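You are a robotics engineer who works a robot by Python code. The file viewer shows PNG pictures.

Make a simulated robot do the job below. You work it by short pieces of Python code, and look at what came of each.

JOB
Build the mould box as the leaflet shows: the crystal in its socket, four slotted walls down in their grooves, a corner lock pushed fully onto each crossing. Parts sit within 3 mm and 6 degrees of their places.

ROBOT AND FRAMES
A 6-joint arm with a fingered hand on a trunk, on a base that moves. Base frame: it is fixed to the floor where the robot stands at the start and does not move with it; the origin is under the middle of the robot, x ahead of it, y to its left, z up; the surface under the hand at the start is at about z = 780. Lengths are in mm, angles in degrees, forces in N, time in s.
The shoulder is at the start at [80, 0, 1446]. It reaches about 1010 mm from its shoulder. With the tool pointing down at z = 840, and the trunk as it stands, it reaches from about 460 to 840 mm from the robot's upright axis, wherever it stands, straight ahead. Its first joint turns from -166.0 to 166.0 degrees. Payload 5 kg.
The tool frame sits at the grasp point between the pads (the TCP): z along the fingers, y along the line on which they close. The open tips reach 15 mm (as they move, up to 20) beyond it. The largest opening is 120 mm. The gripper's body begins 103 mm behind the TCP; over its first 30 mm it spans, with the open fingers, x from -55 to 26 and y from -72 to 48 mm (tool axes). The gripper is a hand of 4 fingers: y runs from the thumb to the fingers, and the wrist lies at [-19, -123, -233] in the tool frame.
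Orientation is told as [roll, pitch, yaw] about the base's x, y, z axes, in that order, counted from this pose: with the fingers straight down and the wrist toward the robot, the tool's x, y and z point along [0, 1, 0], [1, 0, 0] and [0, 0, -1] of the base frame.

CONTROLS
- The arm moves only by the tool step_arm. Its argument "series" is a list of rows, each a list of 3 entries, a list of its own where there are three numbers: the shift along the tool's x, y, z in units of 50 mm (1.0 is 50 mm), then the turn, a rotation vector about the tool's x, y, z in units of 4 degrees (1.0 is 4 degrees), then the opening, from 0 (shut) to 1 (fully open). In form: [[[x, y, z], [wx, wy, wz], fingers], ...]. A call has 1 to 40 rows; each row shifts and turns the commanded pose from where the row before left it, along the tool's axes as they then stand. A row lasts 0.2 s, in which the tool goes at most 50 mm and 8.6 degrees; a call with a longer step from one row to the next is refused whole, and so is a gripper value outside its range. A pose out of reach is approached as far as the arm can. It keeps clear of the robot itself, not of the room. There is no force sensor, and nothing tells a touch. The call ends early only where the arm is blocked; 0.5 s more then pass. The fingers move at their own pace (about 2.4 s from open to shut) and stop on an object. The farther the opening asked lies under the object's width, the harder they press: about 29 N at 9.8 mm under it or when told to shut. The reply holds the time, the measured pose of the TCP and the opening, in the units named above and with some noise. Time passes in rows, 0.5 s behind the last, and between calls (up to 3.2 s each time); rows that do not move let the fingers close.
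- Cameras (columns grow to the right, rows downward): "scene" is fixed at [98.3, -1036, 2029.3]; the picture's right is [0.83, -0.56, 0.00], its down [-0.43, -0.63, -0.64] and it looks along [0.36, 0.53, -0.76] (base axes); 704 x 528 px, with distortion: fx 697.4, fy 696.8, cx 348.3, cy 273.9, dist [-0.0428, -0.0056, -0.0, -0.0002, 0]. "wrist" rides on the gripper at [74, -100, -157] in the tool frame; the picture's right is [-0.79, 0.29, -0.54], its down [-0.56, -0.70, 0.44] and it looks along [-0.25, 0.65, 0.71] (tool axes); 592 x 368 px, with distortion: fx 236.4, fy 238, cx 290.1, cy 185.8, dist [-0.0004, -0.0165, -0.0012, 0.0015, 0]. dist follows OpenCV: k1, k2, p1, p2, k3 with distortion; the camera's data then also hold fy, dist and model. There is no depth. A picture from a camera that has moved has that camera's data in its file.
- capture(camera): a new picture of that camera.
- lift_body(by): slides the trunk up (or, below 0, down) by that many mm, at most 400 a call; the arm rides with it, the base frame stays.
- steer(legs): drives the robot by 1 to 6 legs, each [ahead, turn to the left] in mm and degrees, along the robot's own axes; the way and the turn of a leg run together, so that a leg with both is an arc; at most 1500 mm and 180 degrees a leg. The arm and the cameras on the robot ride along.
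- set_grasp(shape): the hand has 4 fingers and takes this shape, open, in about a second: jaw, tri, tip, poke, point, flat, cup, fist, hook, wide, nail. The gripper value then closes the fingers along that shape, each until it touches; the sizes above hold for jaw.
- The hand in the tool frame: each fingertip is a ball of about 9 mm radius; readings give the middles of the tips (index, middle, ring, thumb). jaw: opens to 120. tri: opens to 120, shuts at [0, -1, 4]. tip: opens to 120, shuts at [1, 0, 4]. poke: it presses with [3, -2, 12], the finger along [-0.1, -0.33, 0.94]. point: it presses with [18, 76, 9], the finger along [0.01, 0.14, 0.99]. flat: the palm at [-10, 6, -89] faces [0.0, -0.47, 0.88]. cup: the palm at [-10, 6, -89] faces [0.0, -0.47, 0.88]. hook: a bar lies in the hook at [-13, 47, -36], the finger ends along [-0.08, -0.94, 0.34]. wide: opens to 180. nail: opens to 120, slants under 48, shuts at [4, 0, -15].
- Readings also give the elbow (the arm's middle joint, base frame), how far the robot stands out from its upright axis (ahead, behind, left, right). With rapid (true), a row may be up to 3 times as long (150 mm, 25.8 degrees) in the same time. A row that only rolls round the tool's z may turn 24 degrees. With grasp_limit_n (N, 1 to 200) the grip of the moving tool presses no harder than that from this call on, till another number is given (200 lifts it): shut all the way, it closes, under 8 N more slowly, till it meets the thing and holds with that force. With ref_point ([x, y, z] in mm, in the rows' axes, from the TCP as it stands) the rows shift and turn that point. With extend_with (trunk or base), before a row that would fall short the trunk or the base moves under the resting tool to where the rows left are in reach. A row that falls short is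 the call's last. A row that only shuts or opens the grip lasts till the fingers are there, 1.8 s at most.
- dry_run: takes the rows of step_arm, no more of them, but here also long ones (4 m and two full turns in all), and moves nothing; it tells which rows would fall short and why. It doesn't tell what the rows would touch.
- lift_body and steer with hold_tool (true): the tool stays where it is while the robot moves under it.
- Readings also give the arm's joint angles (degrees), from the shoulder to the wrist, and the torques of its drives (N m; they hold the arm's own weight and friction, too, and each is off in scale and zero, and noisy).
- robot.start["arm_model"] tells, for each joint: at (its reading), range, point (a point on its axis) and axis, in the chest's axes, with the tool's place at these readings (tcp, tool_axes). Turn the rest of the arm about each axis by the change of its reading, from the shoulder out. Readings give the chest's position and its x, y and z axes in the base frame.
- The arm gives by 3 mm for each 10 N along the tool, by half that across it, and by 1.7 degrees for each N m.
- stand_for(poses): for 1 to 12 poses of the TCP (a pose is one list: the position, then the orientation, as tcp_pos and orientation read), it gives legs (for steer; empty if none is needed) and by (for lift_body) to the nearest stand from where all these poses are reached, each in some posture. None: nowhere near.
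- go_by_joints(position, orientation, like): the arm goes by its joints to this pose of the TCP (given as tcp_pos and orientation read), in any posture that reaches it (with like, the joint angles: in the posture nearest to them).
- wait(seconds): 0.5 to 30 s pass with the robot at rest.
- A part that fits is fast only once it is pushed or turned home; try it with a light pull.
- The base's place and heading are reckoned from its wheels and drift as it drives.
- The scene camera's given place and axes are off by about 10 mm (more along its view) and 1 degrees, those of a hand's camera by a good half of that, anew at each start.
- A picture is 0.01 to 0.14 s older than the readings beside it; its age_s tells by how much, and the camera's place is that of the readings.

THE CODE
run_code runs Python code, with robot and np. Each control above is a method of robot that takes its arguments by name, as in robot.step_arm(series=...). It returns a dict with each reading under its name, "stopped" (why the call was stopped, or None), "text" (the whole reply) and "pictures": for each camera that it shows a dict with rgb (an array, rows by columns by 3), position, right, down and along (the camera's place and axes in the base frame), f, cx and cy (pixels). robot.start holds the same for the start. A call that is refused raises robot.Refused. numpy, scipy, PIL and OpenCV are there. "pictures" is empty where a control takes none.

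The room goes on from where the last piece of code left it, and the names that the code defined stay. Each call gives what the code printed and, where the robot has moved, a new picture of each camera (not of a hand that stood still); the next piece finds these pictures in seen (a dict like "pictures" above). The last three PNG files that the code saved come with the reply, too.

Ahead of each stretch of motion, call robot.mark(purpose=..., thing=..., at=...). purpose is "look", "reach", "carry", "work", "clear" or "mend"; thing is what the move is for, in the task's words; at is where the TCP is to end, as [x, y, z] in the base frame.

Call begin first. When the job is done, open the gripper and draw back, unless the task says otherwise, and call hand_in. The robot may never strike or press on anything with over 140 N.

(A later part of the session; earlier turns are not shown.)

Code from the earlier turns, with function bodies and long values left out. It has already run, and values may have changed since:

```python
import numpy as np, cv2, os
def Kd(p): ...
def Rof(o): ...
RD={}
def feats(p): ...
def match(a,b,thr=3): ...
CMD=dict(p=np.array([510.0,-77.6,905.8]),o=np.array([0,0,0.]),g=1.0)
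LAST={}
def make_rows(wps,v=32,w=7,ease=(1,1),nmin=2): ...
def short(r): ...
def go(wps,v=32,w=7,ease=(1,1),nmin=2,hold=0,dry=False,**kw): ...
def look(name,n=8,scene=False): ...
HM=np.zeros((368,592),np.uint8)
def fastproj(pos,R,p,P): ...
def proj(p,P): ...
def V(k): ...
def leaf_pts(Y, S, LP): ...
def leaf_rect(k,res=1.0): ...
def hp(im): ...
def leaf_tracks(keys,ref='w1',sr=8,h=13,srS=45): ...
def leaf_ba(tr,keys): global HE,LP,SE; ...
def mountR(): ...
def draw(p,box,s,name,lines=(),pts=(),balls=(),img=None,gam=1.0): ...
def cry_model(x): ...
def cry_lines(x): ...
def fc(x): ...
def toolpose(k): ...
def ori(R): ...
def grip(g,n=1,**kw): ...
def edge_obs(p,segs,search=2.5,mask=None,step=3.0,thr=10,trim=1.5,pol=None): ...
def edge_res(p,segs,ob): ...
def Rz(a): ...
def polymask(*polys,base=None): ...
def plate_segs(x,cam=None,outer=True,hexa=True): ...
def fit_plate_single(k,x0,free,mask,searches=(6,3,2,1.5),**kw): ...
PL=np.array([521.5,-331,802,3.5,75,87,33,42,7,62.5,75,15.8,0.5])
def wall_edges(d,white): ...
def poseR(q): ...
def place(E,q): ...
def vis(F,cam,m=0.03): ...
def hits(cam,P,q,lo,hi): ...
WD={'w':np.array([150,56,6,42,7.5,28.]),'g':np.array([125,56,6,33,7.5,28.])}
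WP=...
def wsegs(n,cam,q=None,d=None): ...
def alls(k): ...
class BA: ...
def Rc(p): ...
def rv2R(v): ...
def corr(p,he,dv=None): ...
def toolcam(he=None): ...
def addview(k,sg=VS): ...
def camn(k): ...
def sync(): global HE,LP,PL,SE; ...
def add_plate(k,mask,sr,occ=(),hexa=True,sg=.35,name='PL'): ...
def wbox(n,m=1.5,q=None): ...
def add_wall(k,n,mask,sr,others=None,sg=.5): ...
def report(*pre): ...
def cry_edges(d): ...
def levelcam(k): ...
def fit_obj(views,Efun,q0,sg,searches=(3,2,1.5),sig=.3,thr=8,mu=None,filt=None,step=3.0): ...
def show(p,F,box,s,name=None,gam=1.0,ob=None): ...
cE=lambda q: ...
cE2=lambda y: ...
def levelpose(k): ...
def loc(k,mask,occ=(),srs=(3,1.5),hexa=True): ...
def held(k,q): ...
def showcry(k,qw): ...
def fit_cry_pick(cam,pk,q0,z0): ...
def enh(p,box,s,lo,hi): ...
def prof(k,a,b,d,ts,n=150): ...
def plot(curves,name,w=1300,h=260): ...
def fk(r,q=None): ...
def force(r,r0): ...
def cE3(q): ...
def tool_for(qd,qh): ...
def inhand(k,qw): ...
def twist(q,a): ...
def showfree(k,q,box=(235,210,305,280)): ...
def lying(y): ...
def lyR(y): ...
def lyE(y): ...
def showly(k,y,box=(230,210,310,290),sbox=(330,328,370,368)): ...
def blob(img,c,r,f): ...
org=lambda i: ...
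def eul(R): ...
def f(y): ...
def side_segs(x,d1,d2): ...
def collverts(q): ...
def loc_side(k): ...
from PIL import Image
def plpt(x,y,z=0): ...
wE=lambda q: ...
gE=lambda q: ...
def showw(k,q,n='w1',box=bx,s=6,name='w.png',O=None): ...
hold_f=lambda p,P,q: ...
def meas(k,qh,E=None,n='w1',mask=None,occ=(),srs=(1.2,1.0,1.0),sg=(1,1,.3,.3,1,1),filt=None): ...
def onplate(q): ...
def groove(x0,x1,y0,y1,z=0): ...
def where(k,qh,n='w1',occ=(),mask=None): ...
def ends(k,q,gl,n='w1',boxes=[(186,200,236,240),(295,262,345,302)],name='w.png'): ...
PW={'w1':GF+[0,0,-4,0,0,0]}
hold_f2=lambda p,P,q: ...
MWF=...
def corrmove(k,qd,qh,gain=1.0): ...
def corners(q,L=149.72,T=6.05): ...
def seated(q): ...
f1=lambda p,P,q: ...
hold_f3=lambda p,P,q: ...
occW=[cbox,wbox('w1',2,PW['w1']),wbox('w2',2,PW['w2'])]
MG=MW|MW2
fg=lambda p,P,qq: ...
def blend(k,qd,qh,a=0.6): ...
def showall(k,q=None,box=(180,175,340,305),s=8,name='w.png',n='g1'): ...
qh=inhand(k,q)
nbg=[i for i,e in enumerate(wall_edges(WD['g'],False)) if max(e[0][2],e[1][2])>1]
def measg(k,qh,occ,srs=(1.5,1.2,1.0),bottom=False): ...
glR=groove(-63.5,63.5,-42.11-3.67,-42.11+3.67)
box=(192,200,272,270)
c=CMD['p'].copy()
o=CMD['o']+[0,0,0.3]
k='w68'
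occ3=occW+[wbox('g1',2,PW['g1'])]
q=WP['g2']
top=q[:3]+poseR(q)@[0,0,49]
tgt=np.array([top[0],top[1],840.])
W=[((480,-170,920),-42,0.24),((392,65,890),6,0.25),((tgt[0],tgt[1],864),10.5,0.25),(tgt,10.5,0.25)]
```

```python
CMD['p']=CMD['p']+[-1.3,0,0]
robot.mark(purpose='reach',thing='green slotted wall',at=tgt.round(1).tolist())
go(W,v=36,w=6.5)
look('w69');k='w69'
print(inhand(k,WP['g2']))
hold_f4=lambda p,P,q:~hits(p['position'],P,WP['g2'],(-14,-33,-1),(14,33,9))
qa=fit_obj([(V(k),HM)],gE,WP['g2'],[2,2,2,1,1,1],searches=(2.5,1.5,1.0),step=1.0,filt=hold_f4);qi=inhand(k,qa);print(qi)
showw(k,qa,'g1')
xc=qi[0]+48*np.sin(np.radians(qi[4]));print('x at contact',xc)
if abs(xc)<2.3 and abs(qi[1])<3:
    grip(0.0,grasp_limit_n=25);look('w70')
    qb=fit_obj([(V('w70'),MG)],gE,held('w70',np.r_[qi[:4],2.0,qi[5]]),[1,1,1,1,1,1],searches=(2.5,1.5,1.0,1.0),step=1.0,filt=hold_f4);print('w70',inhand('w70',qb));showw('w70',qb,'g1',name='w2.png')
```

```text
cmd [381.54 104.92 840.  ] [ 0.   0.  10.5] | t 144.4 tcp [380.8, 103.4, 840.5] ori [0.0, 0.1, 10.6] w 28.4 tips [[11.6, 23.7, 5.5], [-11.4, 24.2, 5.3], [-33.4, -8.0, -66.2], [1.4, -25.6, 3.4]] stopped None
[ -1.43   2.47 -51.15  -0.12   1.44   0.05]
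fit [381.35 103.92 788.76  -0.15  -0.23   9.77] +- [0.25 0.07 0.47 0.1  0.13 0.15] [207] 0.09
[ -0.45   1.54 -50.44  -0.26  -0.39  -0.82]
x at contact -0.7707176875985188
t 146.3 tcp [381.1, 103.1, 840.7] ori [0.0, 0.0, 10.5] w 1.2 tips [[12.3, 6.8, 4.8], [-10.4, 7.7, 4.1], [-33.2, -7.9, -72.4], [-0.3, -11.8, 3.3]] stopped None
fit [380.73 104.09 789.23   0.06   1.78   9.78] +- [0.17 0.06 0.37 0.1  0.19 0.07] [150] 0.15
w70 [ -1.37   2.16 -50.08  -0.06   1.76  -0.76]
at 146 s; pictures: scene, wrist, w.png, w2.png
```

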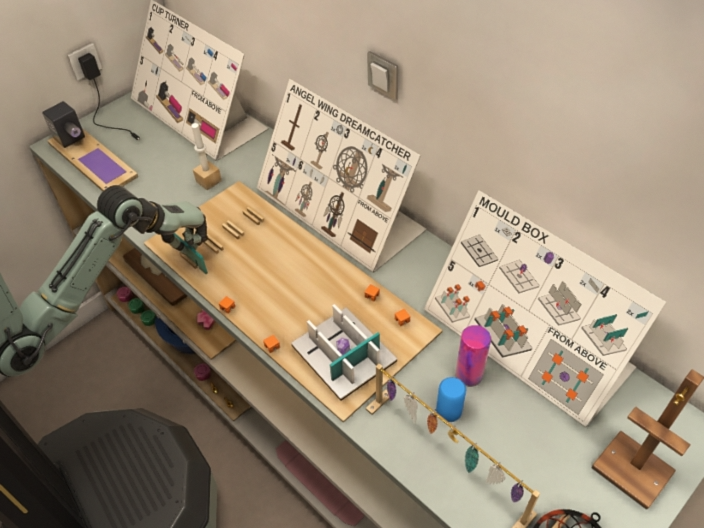

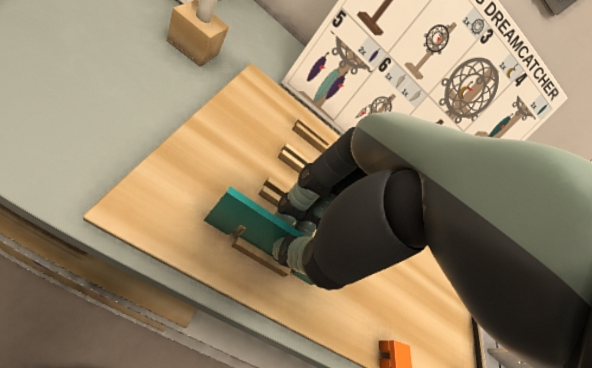

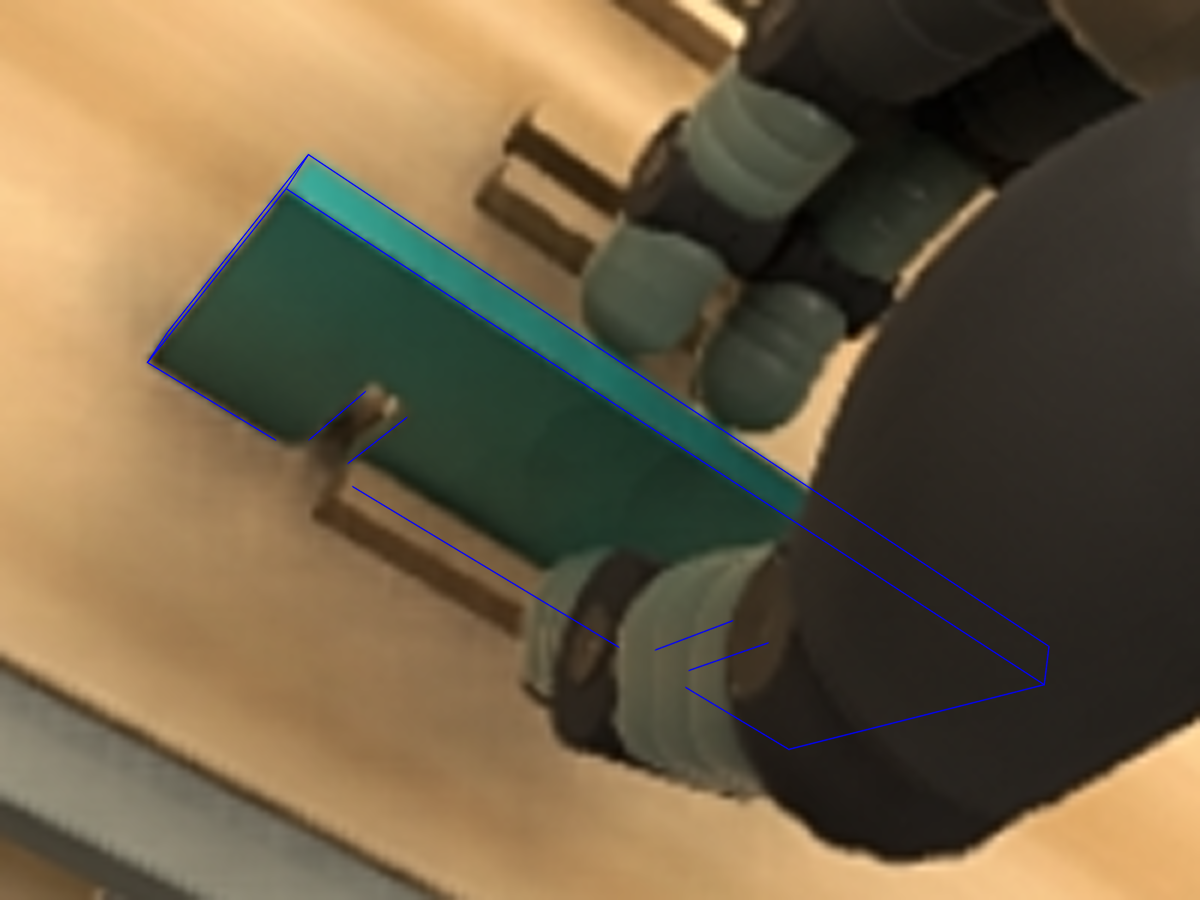

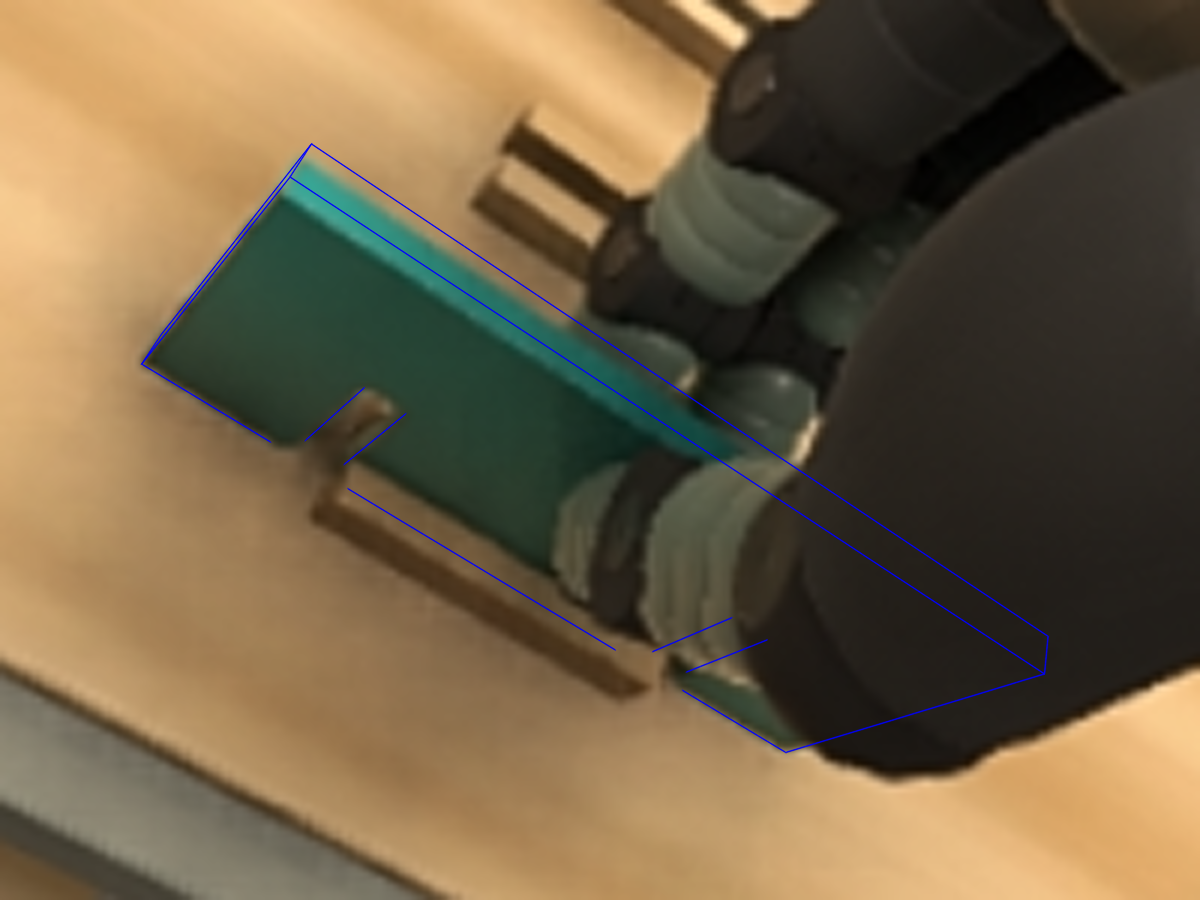

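```python
qb=fit_obj([(V('w70'),MG)],gE,held('w70',np.r_[-1.2,2,-50.3,0,-0.3,-0.7]),[1,1,.3,1,1,1],searches=(2,1.5,1.0,1.0),step=1.0,filt=hold_f4);print('w70',inhand('w70',qb))
qh=inhand('w70',qb)+[-1.0,0,0,-0.3,1.2,0.3]
GL=np.r_[plpt(0.3,42.1),0,0,PL[3]-90]
p,o=tool_for(GL+[0,0,56+10,0,0,0],qh);print(p,o)
s=CMD['p'].copy()
W=[(s+[0,0,26],10.5,0),(s+[7,-22,62],(0,-0.1,5),0),((455,-100,942),(0,-0.6,-45),0),(p+[-6,28,18],(o[0],o[1],-84),0),(p,o,0)]
robot.mark(purpose='carry',thing='green slotted wall',at=(p-[0,0,70]).round(1).tolist())
go(W,v=32,w=6.5,hold=1)
look('w71',scene=True);k='w71'
loc(k,MWF,occ=occ3+[wbox('g1',3,held(k,qh))],hexa=False)
q=fit_obj([(V(k),MG)],gE,held(k,qh),[2,2,.5,1,2,2],searches=(3,2,1.2,1.0),step=1.0);print(inhand(k,q),onplate(q))
showall(k,q);showall('S:'+k,q,(290,280,395,390),9,'s.png')
```

```text
fit [380.84 104.19 789.11   0.01  -0.57   9.78] +- [0.12 0.06 0.23 0.09 0.08 0.06] [275] 0.09
w70 [ -1.24   2.23 -50.2   -0.11  -0.6   -0.76]
[ 518.26 -291.06  918.35] [  0.41  -0.61 -86.64]
cmd [ 518.26 -291.06  918.35] [  0.41  -0.61 -86.64] | t 151.2 tcp [519.3, -292.7, 918.6] ori [0.3, -0.8, -86.4] w 1.3 tips [[12.3, 6.8, 4.8], [-10.4, 7.7, 4.1], [-33.0, -6.6, -77.7], [-0.3, -11.8, 3.3]] stopped None
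w71 tool [ 518.8  -291.92  919.63] [  0.32  -0.66 -86.49] cmd [ 518.26 -291.06  918.35] [  0.41  -0.61 -86.64] dv [ 0.16 -0.31  0.19 -0.    0.05  0.06]
fit [ 521.29 -288.69  869.51    0.09    1.81  -86.78] +- [0.06 0.13 0.28 0.09 0.08 0.06] [319] 0.14
[ -3.65   2.4  -50.09  -0.24   2.46  -0.31] [  0.86  42.55  67.37   0.09   1.81 -89.69]
at 151 s; pictures: scene, wrist, w.png, s.png
```

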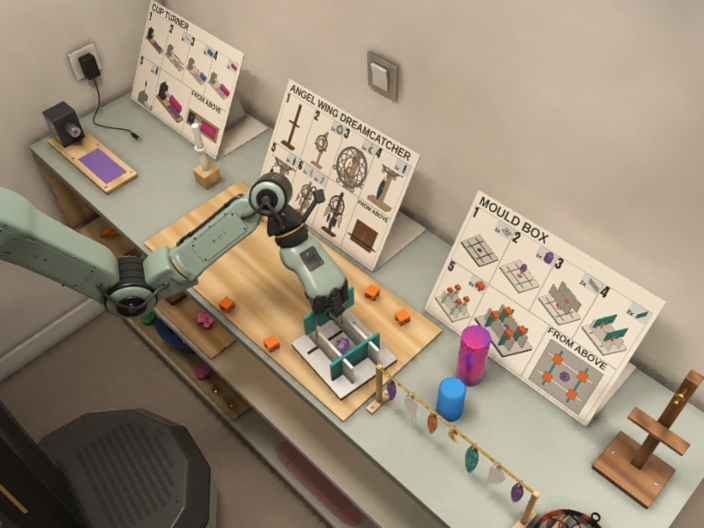

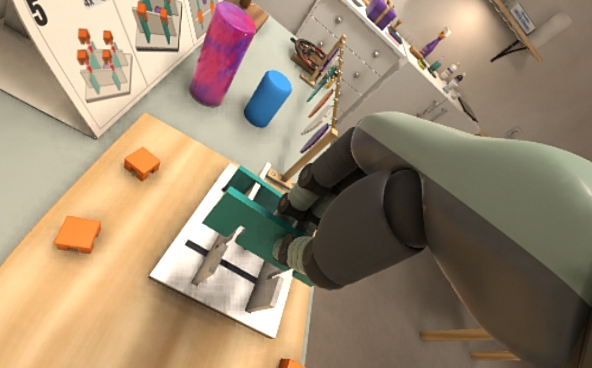

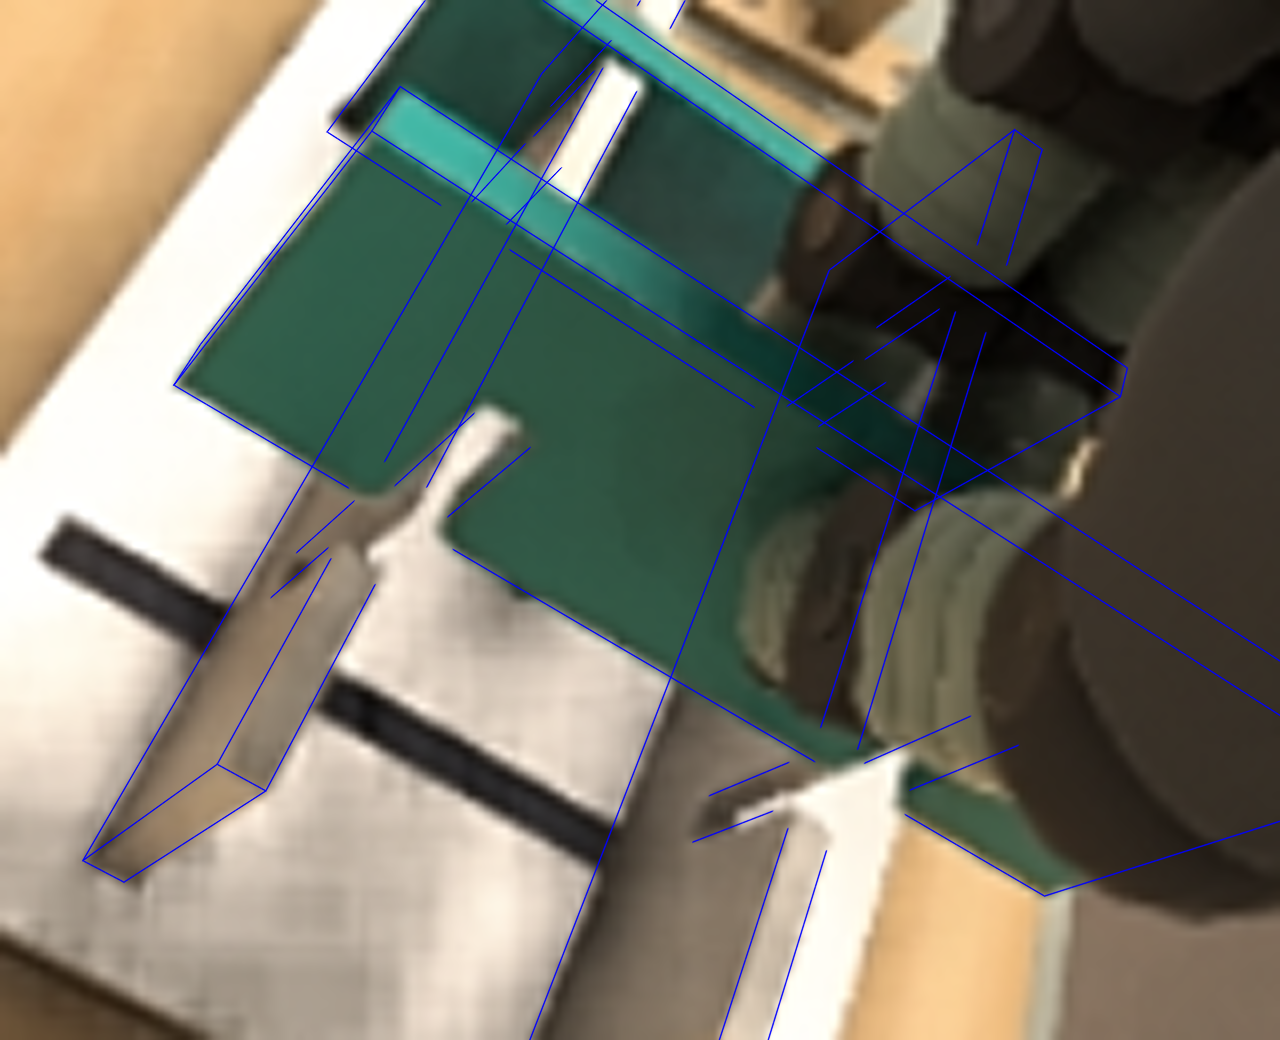

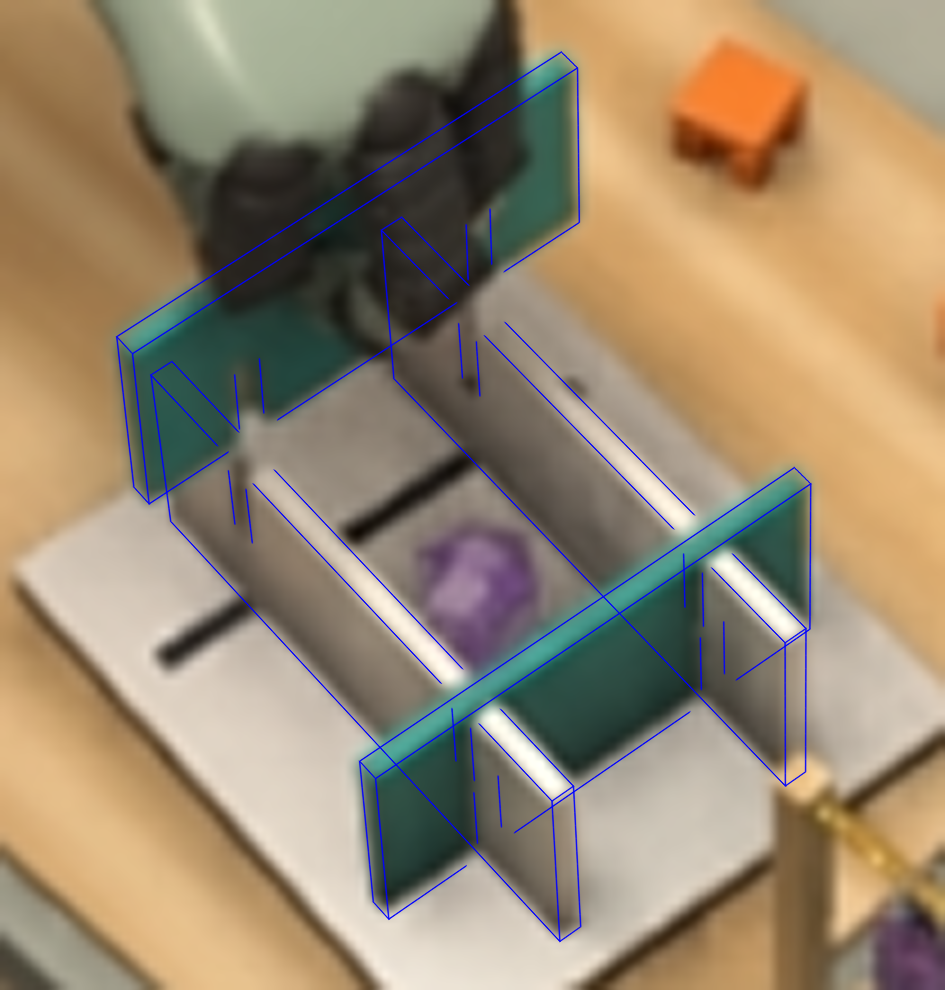

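```python
qh=inhand(k,q)
GL=np.r_[plpt(0.3,42.3),0,0,PL[3]-90]
p,o=blend(k,GL+[0,0,59,0,0,0],qh,0.5);print(p,o)
go([(p,o,0),(p-[0,0,26],o,0)],v=7,w=1,hold=1)
look('w72');k='w72';print('F',force(LAST['r'],RD['w71']))
q=measg(k,qh,occ3,bottom=True);showall(k,q)
```

```text
[ 517.97 -290.17  910.69] [  0.27  -2.44 -86.87]
cmd [ 517.97 -290.17  884.69] [  0.27  -2.44 -86.87] | t 153.4 tcp [518.0, -290.2, 884.8] ori [0.5, -2.6, -87.0] w 1.0 tips [[12.3, 8.4, 4.3], [-10.8, 6.3, 3.8], [-33.3, -5.3, -78.7], [1.0, -11.8, 3.1]] stopped None
F [ 2.9  -1.43 -1.66]
w72 tool [ 518.26 -289.67  884.72] [  0.43  -2.34 -86.94] cmd [ 517.97 -290.17  884.69] [  0.27  -2.44 -86.87] dv [-0.   -0.45 -0.22  0.03  0.07  0.06]
fit [ 521.36 -287.97  834.65    0.23   -0.25  -89.4 ] +- [0.07 0.12 0.22 0.1  0.08 0.07] [255] 0.07
inhand [ -3.57   2.81 -49.99  -0.3    2.07  -2.48] plate [  0.94  43.24  32.54   0.23  -0.25 -92.31]
at 153 s; pictures: scene, wrist, w.png
```

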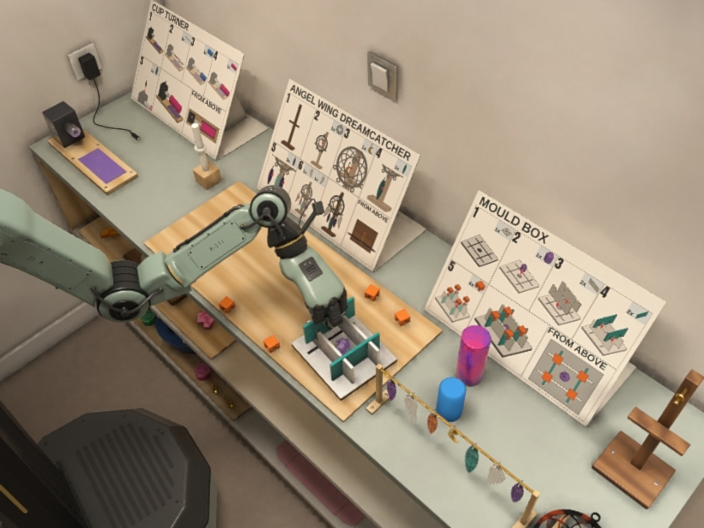

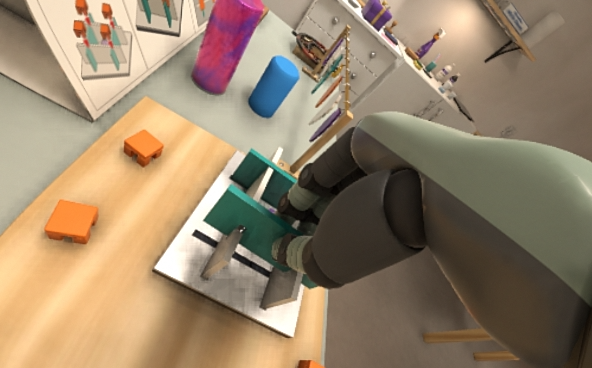

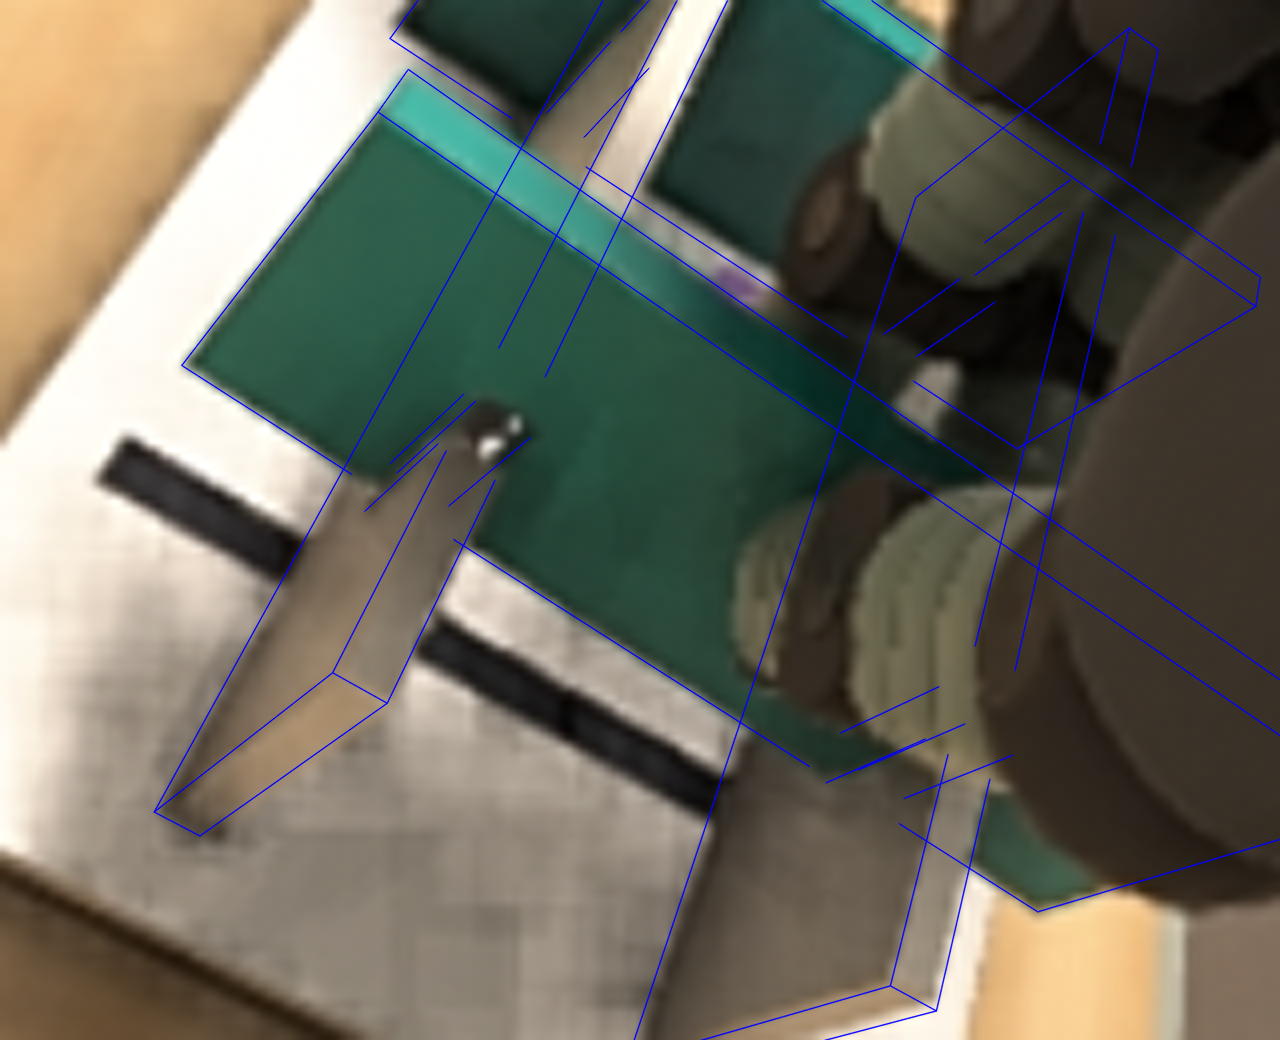

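```python
qh=inhand(k,q)
p,o=corrmove(k,GL+[0,-0.1,30,0,0,0],qh);print(p,o)
o[2]-=0.3
go([(p,o,0),(p-[0,0,26],o,0)],v=5,w=1.2,hold=1)
look('w73',scene=True);k='w73';print('F',force(LAST['r'],RD['w72']))
q=measg(k,qh,occ3,srs=(3,2,1.2,1.0));print(onplate(held(k,qh)));showall(k,q);showall('S:'+k,q,(290,280,395,390),9,'s.png')
```

```text
[ 517.63 -291.6   882.19] [  0.05  -2.18 -84.55]
cmd [ 517.63 -291.6   856.19] [  0.05  -2.18 -84.85] | t 155.7 tcp [517.6, -291.6, 856.4] ori [0.3, -2.2, -85.0] w 2.1 tips [[12.3, 8.4, 4.3], [-13.7, 7.1, 3.9], [-33.3, -5.3, -78.7], [0.0, -11.6, 3.4]] stopped None
F [ 1.17 -0.1  -0.25]
w73 tool [ 517.61 -291.55  856.96] [  0.03  -2.23 -84.84] cmd [ 517.63 -291.6   856.19] [  0.05  -2.18 -84.85] dv [-0.12 -0.54  0.69 -0.04  0.05  0.09]
fit [ 519.96 -290.53  806.96    0.31   -0.71  -87.06] +- [0.07 0.59 0.29 0.1  0.53 0.13] [195] 0.12
inhand [ -2.76   2.41 -49.93   0.19   1.52  -2.22] plate [ -0.63  40.73   4.88   0.31  -0.71 -89.96]
[ -0.26  41.55   4.79  -0.17  -0.16 -90.22]
at 156 s; pictures: scene, wrist, w.png, s.png
```

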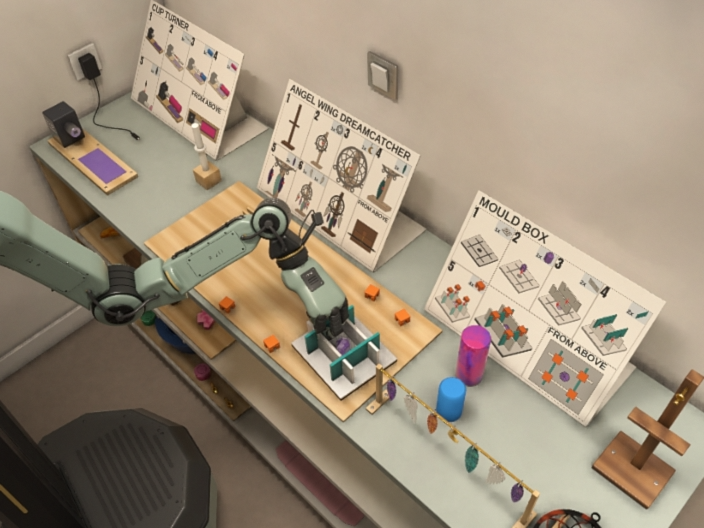

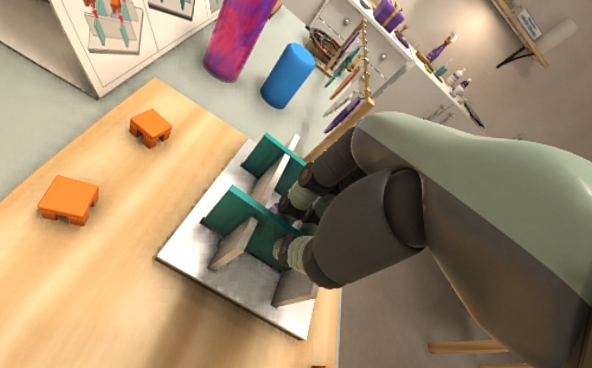

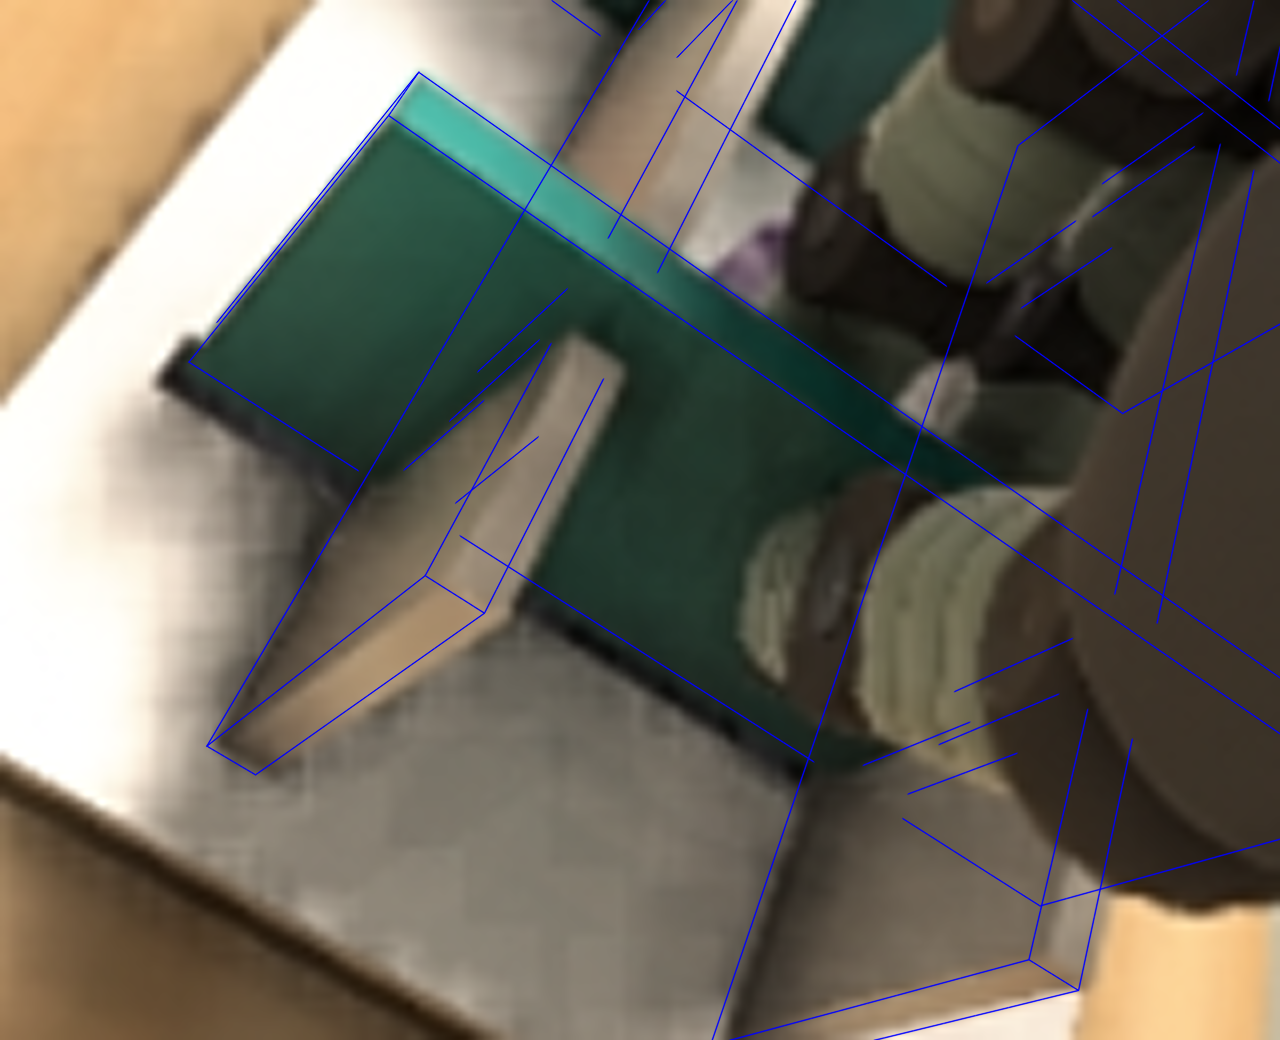

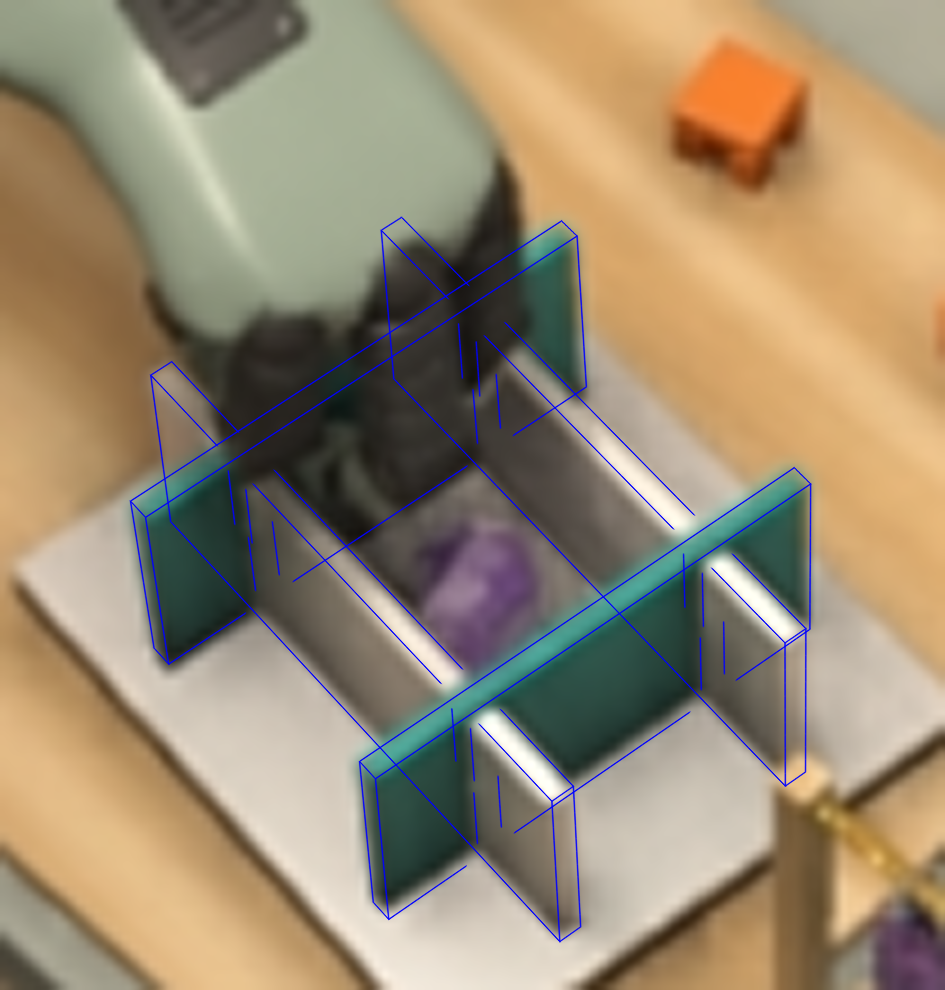

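```python
def f(p,P,q):
    ok=np.ones(len(P),bool)
    for o in occ3: ok&=~hits(p['position'],P,*o)
    return ok
q=fit_obj([(V(k),MG)],gE,q,[1,1,.3,.5,1,.5],searches=(1.5,1.2,1.0),step=1.0,filt=f,thr=4);print(inhand(k,q),onplate(q))
glL=groove(-63.5,63.5,42.11-3.67,42.11+3.67)
box=(150,200,320,345)
draw(V(k),box,8,'w.png',gam=.6,lines=np.concatenate([wsegs('g1',V(k)['position'],q),glL,groove(-74.97,74.97,-86.75,86.75)]));
```

```text
fit [ 519.99 -289.41  807.02    0.39    0.44  -86.83] +- [0.07 0.15 0.28 0.1  0.09 0.09] [269] 0.13
[ -3.87   2.54 -49.83   0.28   2.67  -2.  ] [ -0.55  41.84   4.94   0.39   0.44 -89.73]
at 156 s; pictures: w.png
```

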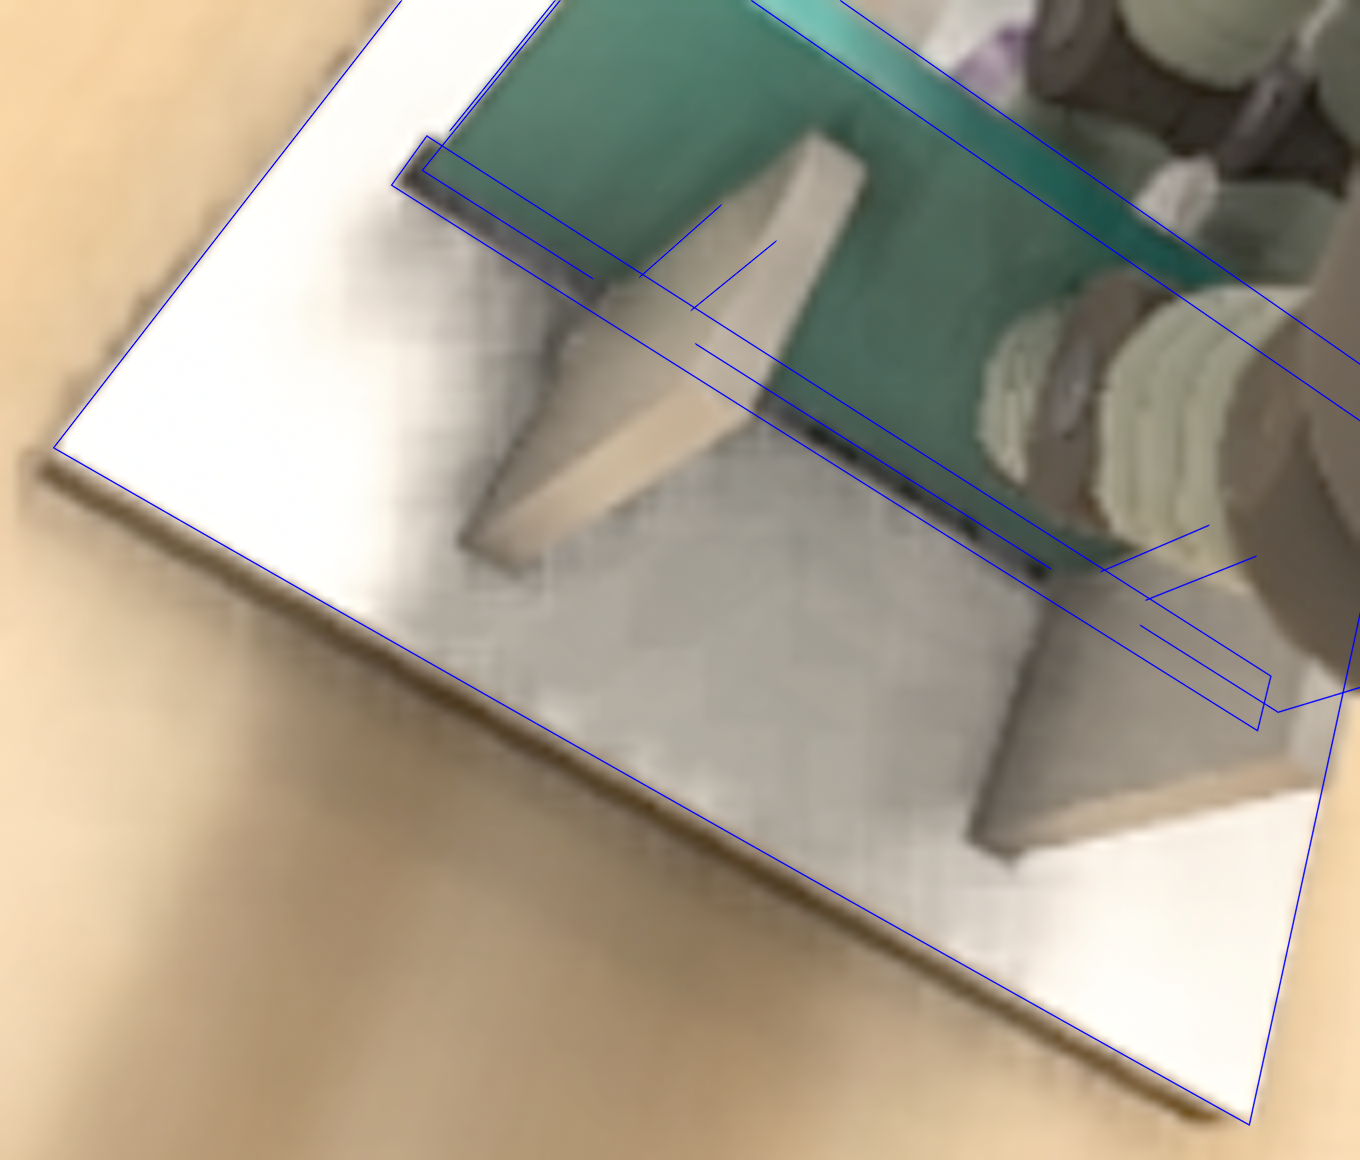

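```python
qh=inhand(k,q)
c=CMD['p'].copy();o=CMD['o']+[-0.1,0,-0.1]
go([(c+[0.6,0.3,-2.5],o,0),(c+[0.6,0.3,-12.5],o,0)],v=3,w=1)
look('w74',scene=True);k='w74';print('F',force(LAST['r'],RD['w73']))
q=measg(k,qh,occ3,srs=(2,1.2,1.0));print(onplate(held(k,qh)));showall(k,q);showall('S:'+k,q,(290,280,395,390),9,'s.png')
```

```text
cmd [ 518.23 -291.3   843.69] [ -0.05  -2.18 -84.95] | t 157.4 tcp [520.5, -290.6, 847.5] ori [0.3, -2.4, -85.0] w 3.6 tips [[8.6, 6.7, 3.9], [-13.7, 7.1, 3.9], [-33.3, -5.3, -78.7], [-1.2, -11.9, 3.8]] stopped None
F [0.53 1.48 8.39]
w74 tool [ 519.96 -291.48  848.36] [  0.23  -2.32 -84.87] cmd [ 518.23 -291.3   843.69] [ -0.05  -2.18 -84.95] dv [-0.74  0.49  0.79  0.02  0.13  0.08]
fit [ 521.11 -290.32  798.55    0.08    0.01  -86.37] +- [0.14 0.59 0.29 0.17 0.53 0.16] [132] 0.07
inhand [ -3.07   1.05 -49.73  -0.2    2.33  -1.51] plate [  0.52  40.93  -3.52   0.08   0.01 -89.27]
[  1.97  41.78  -3.65   0.59   0.36 -89.75]
at 157 s; pictures: scene, wrist, w.png, s.png
```

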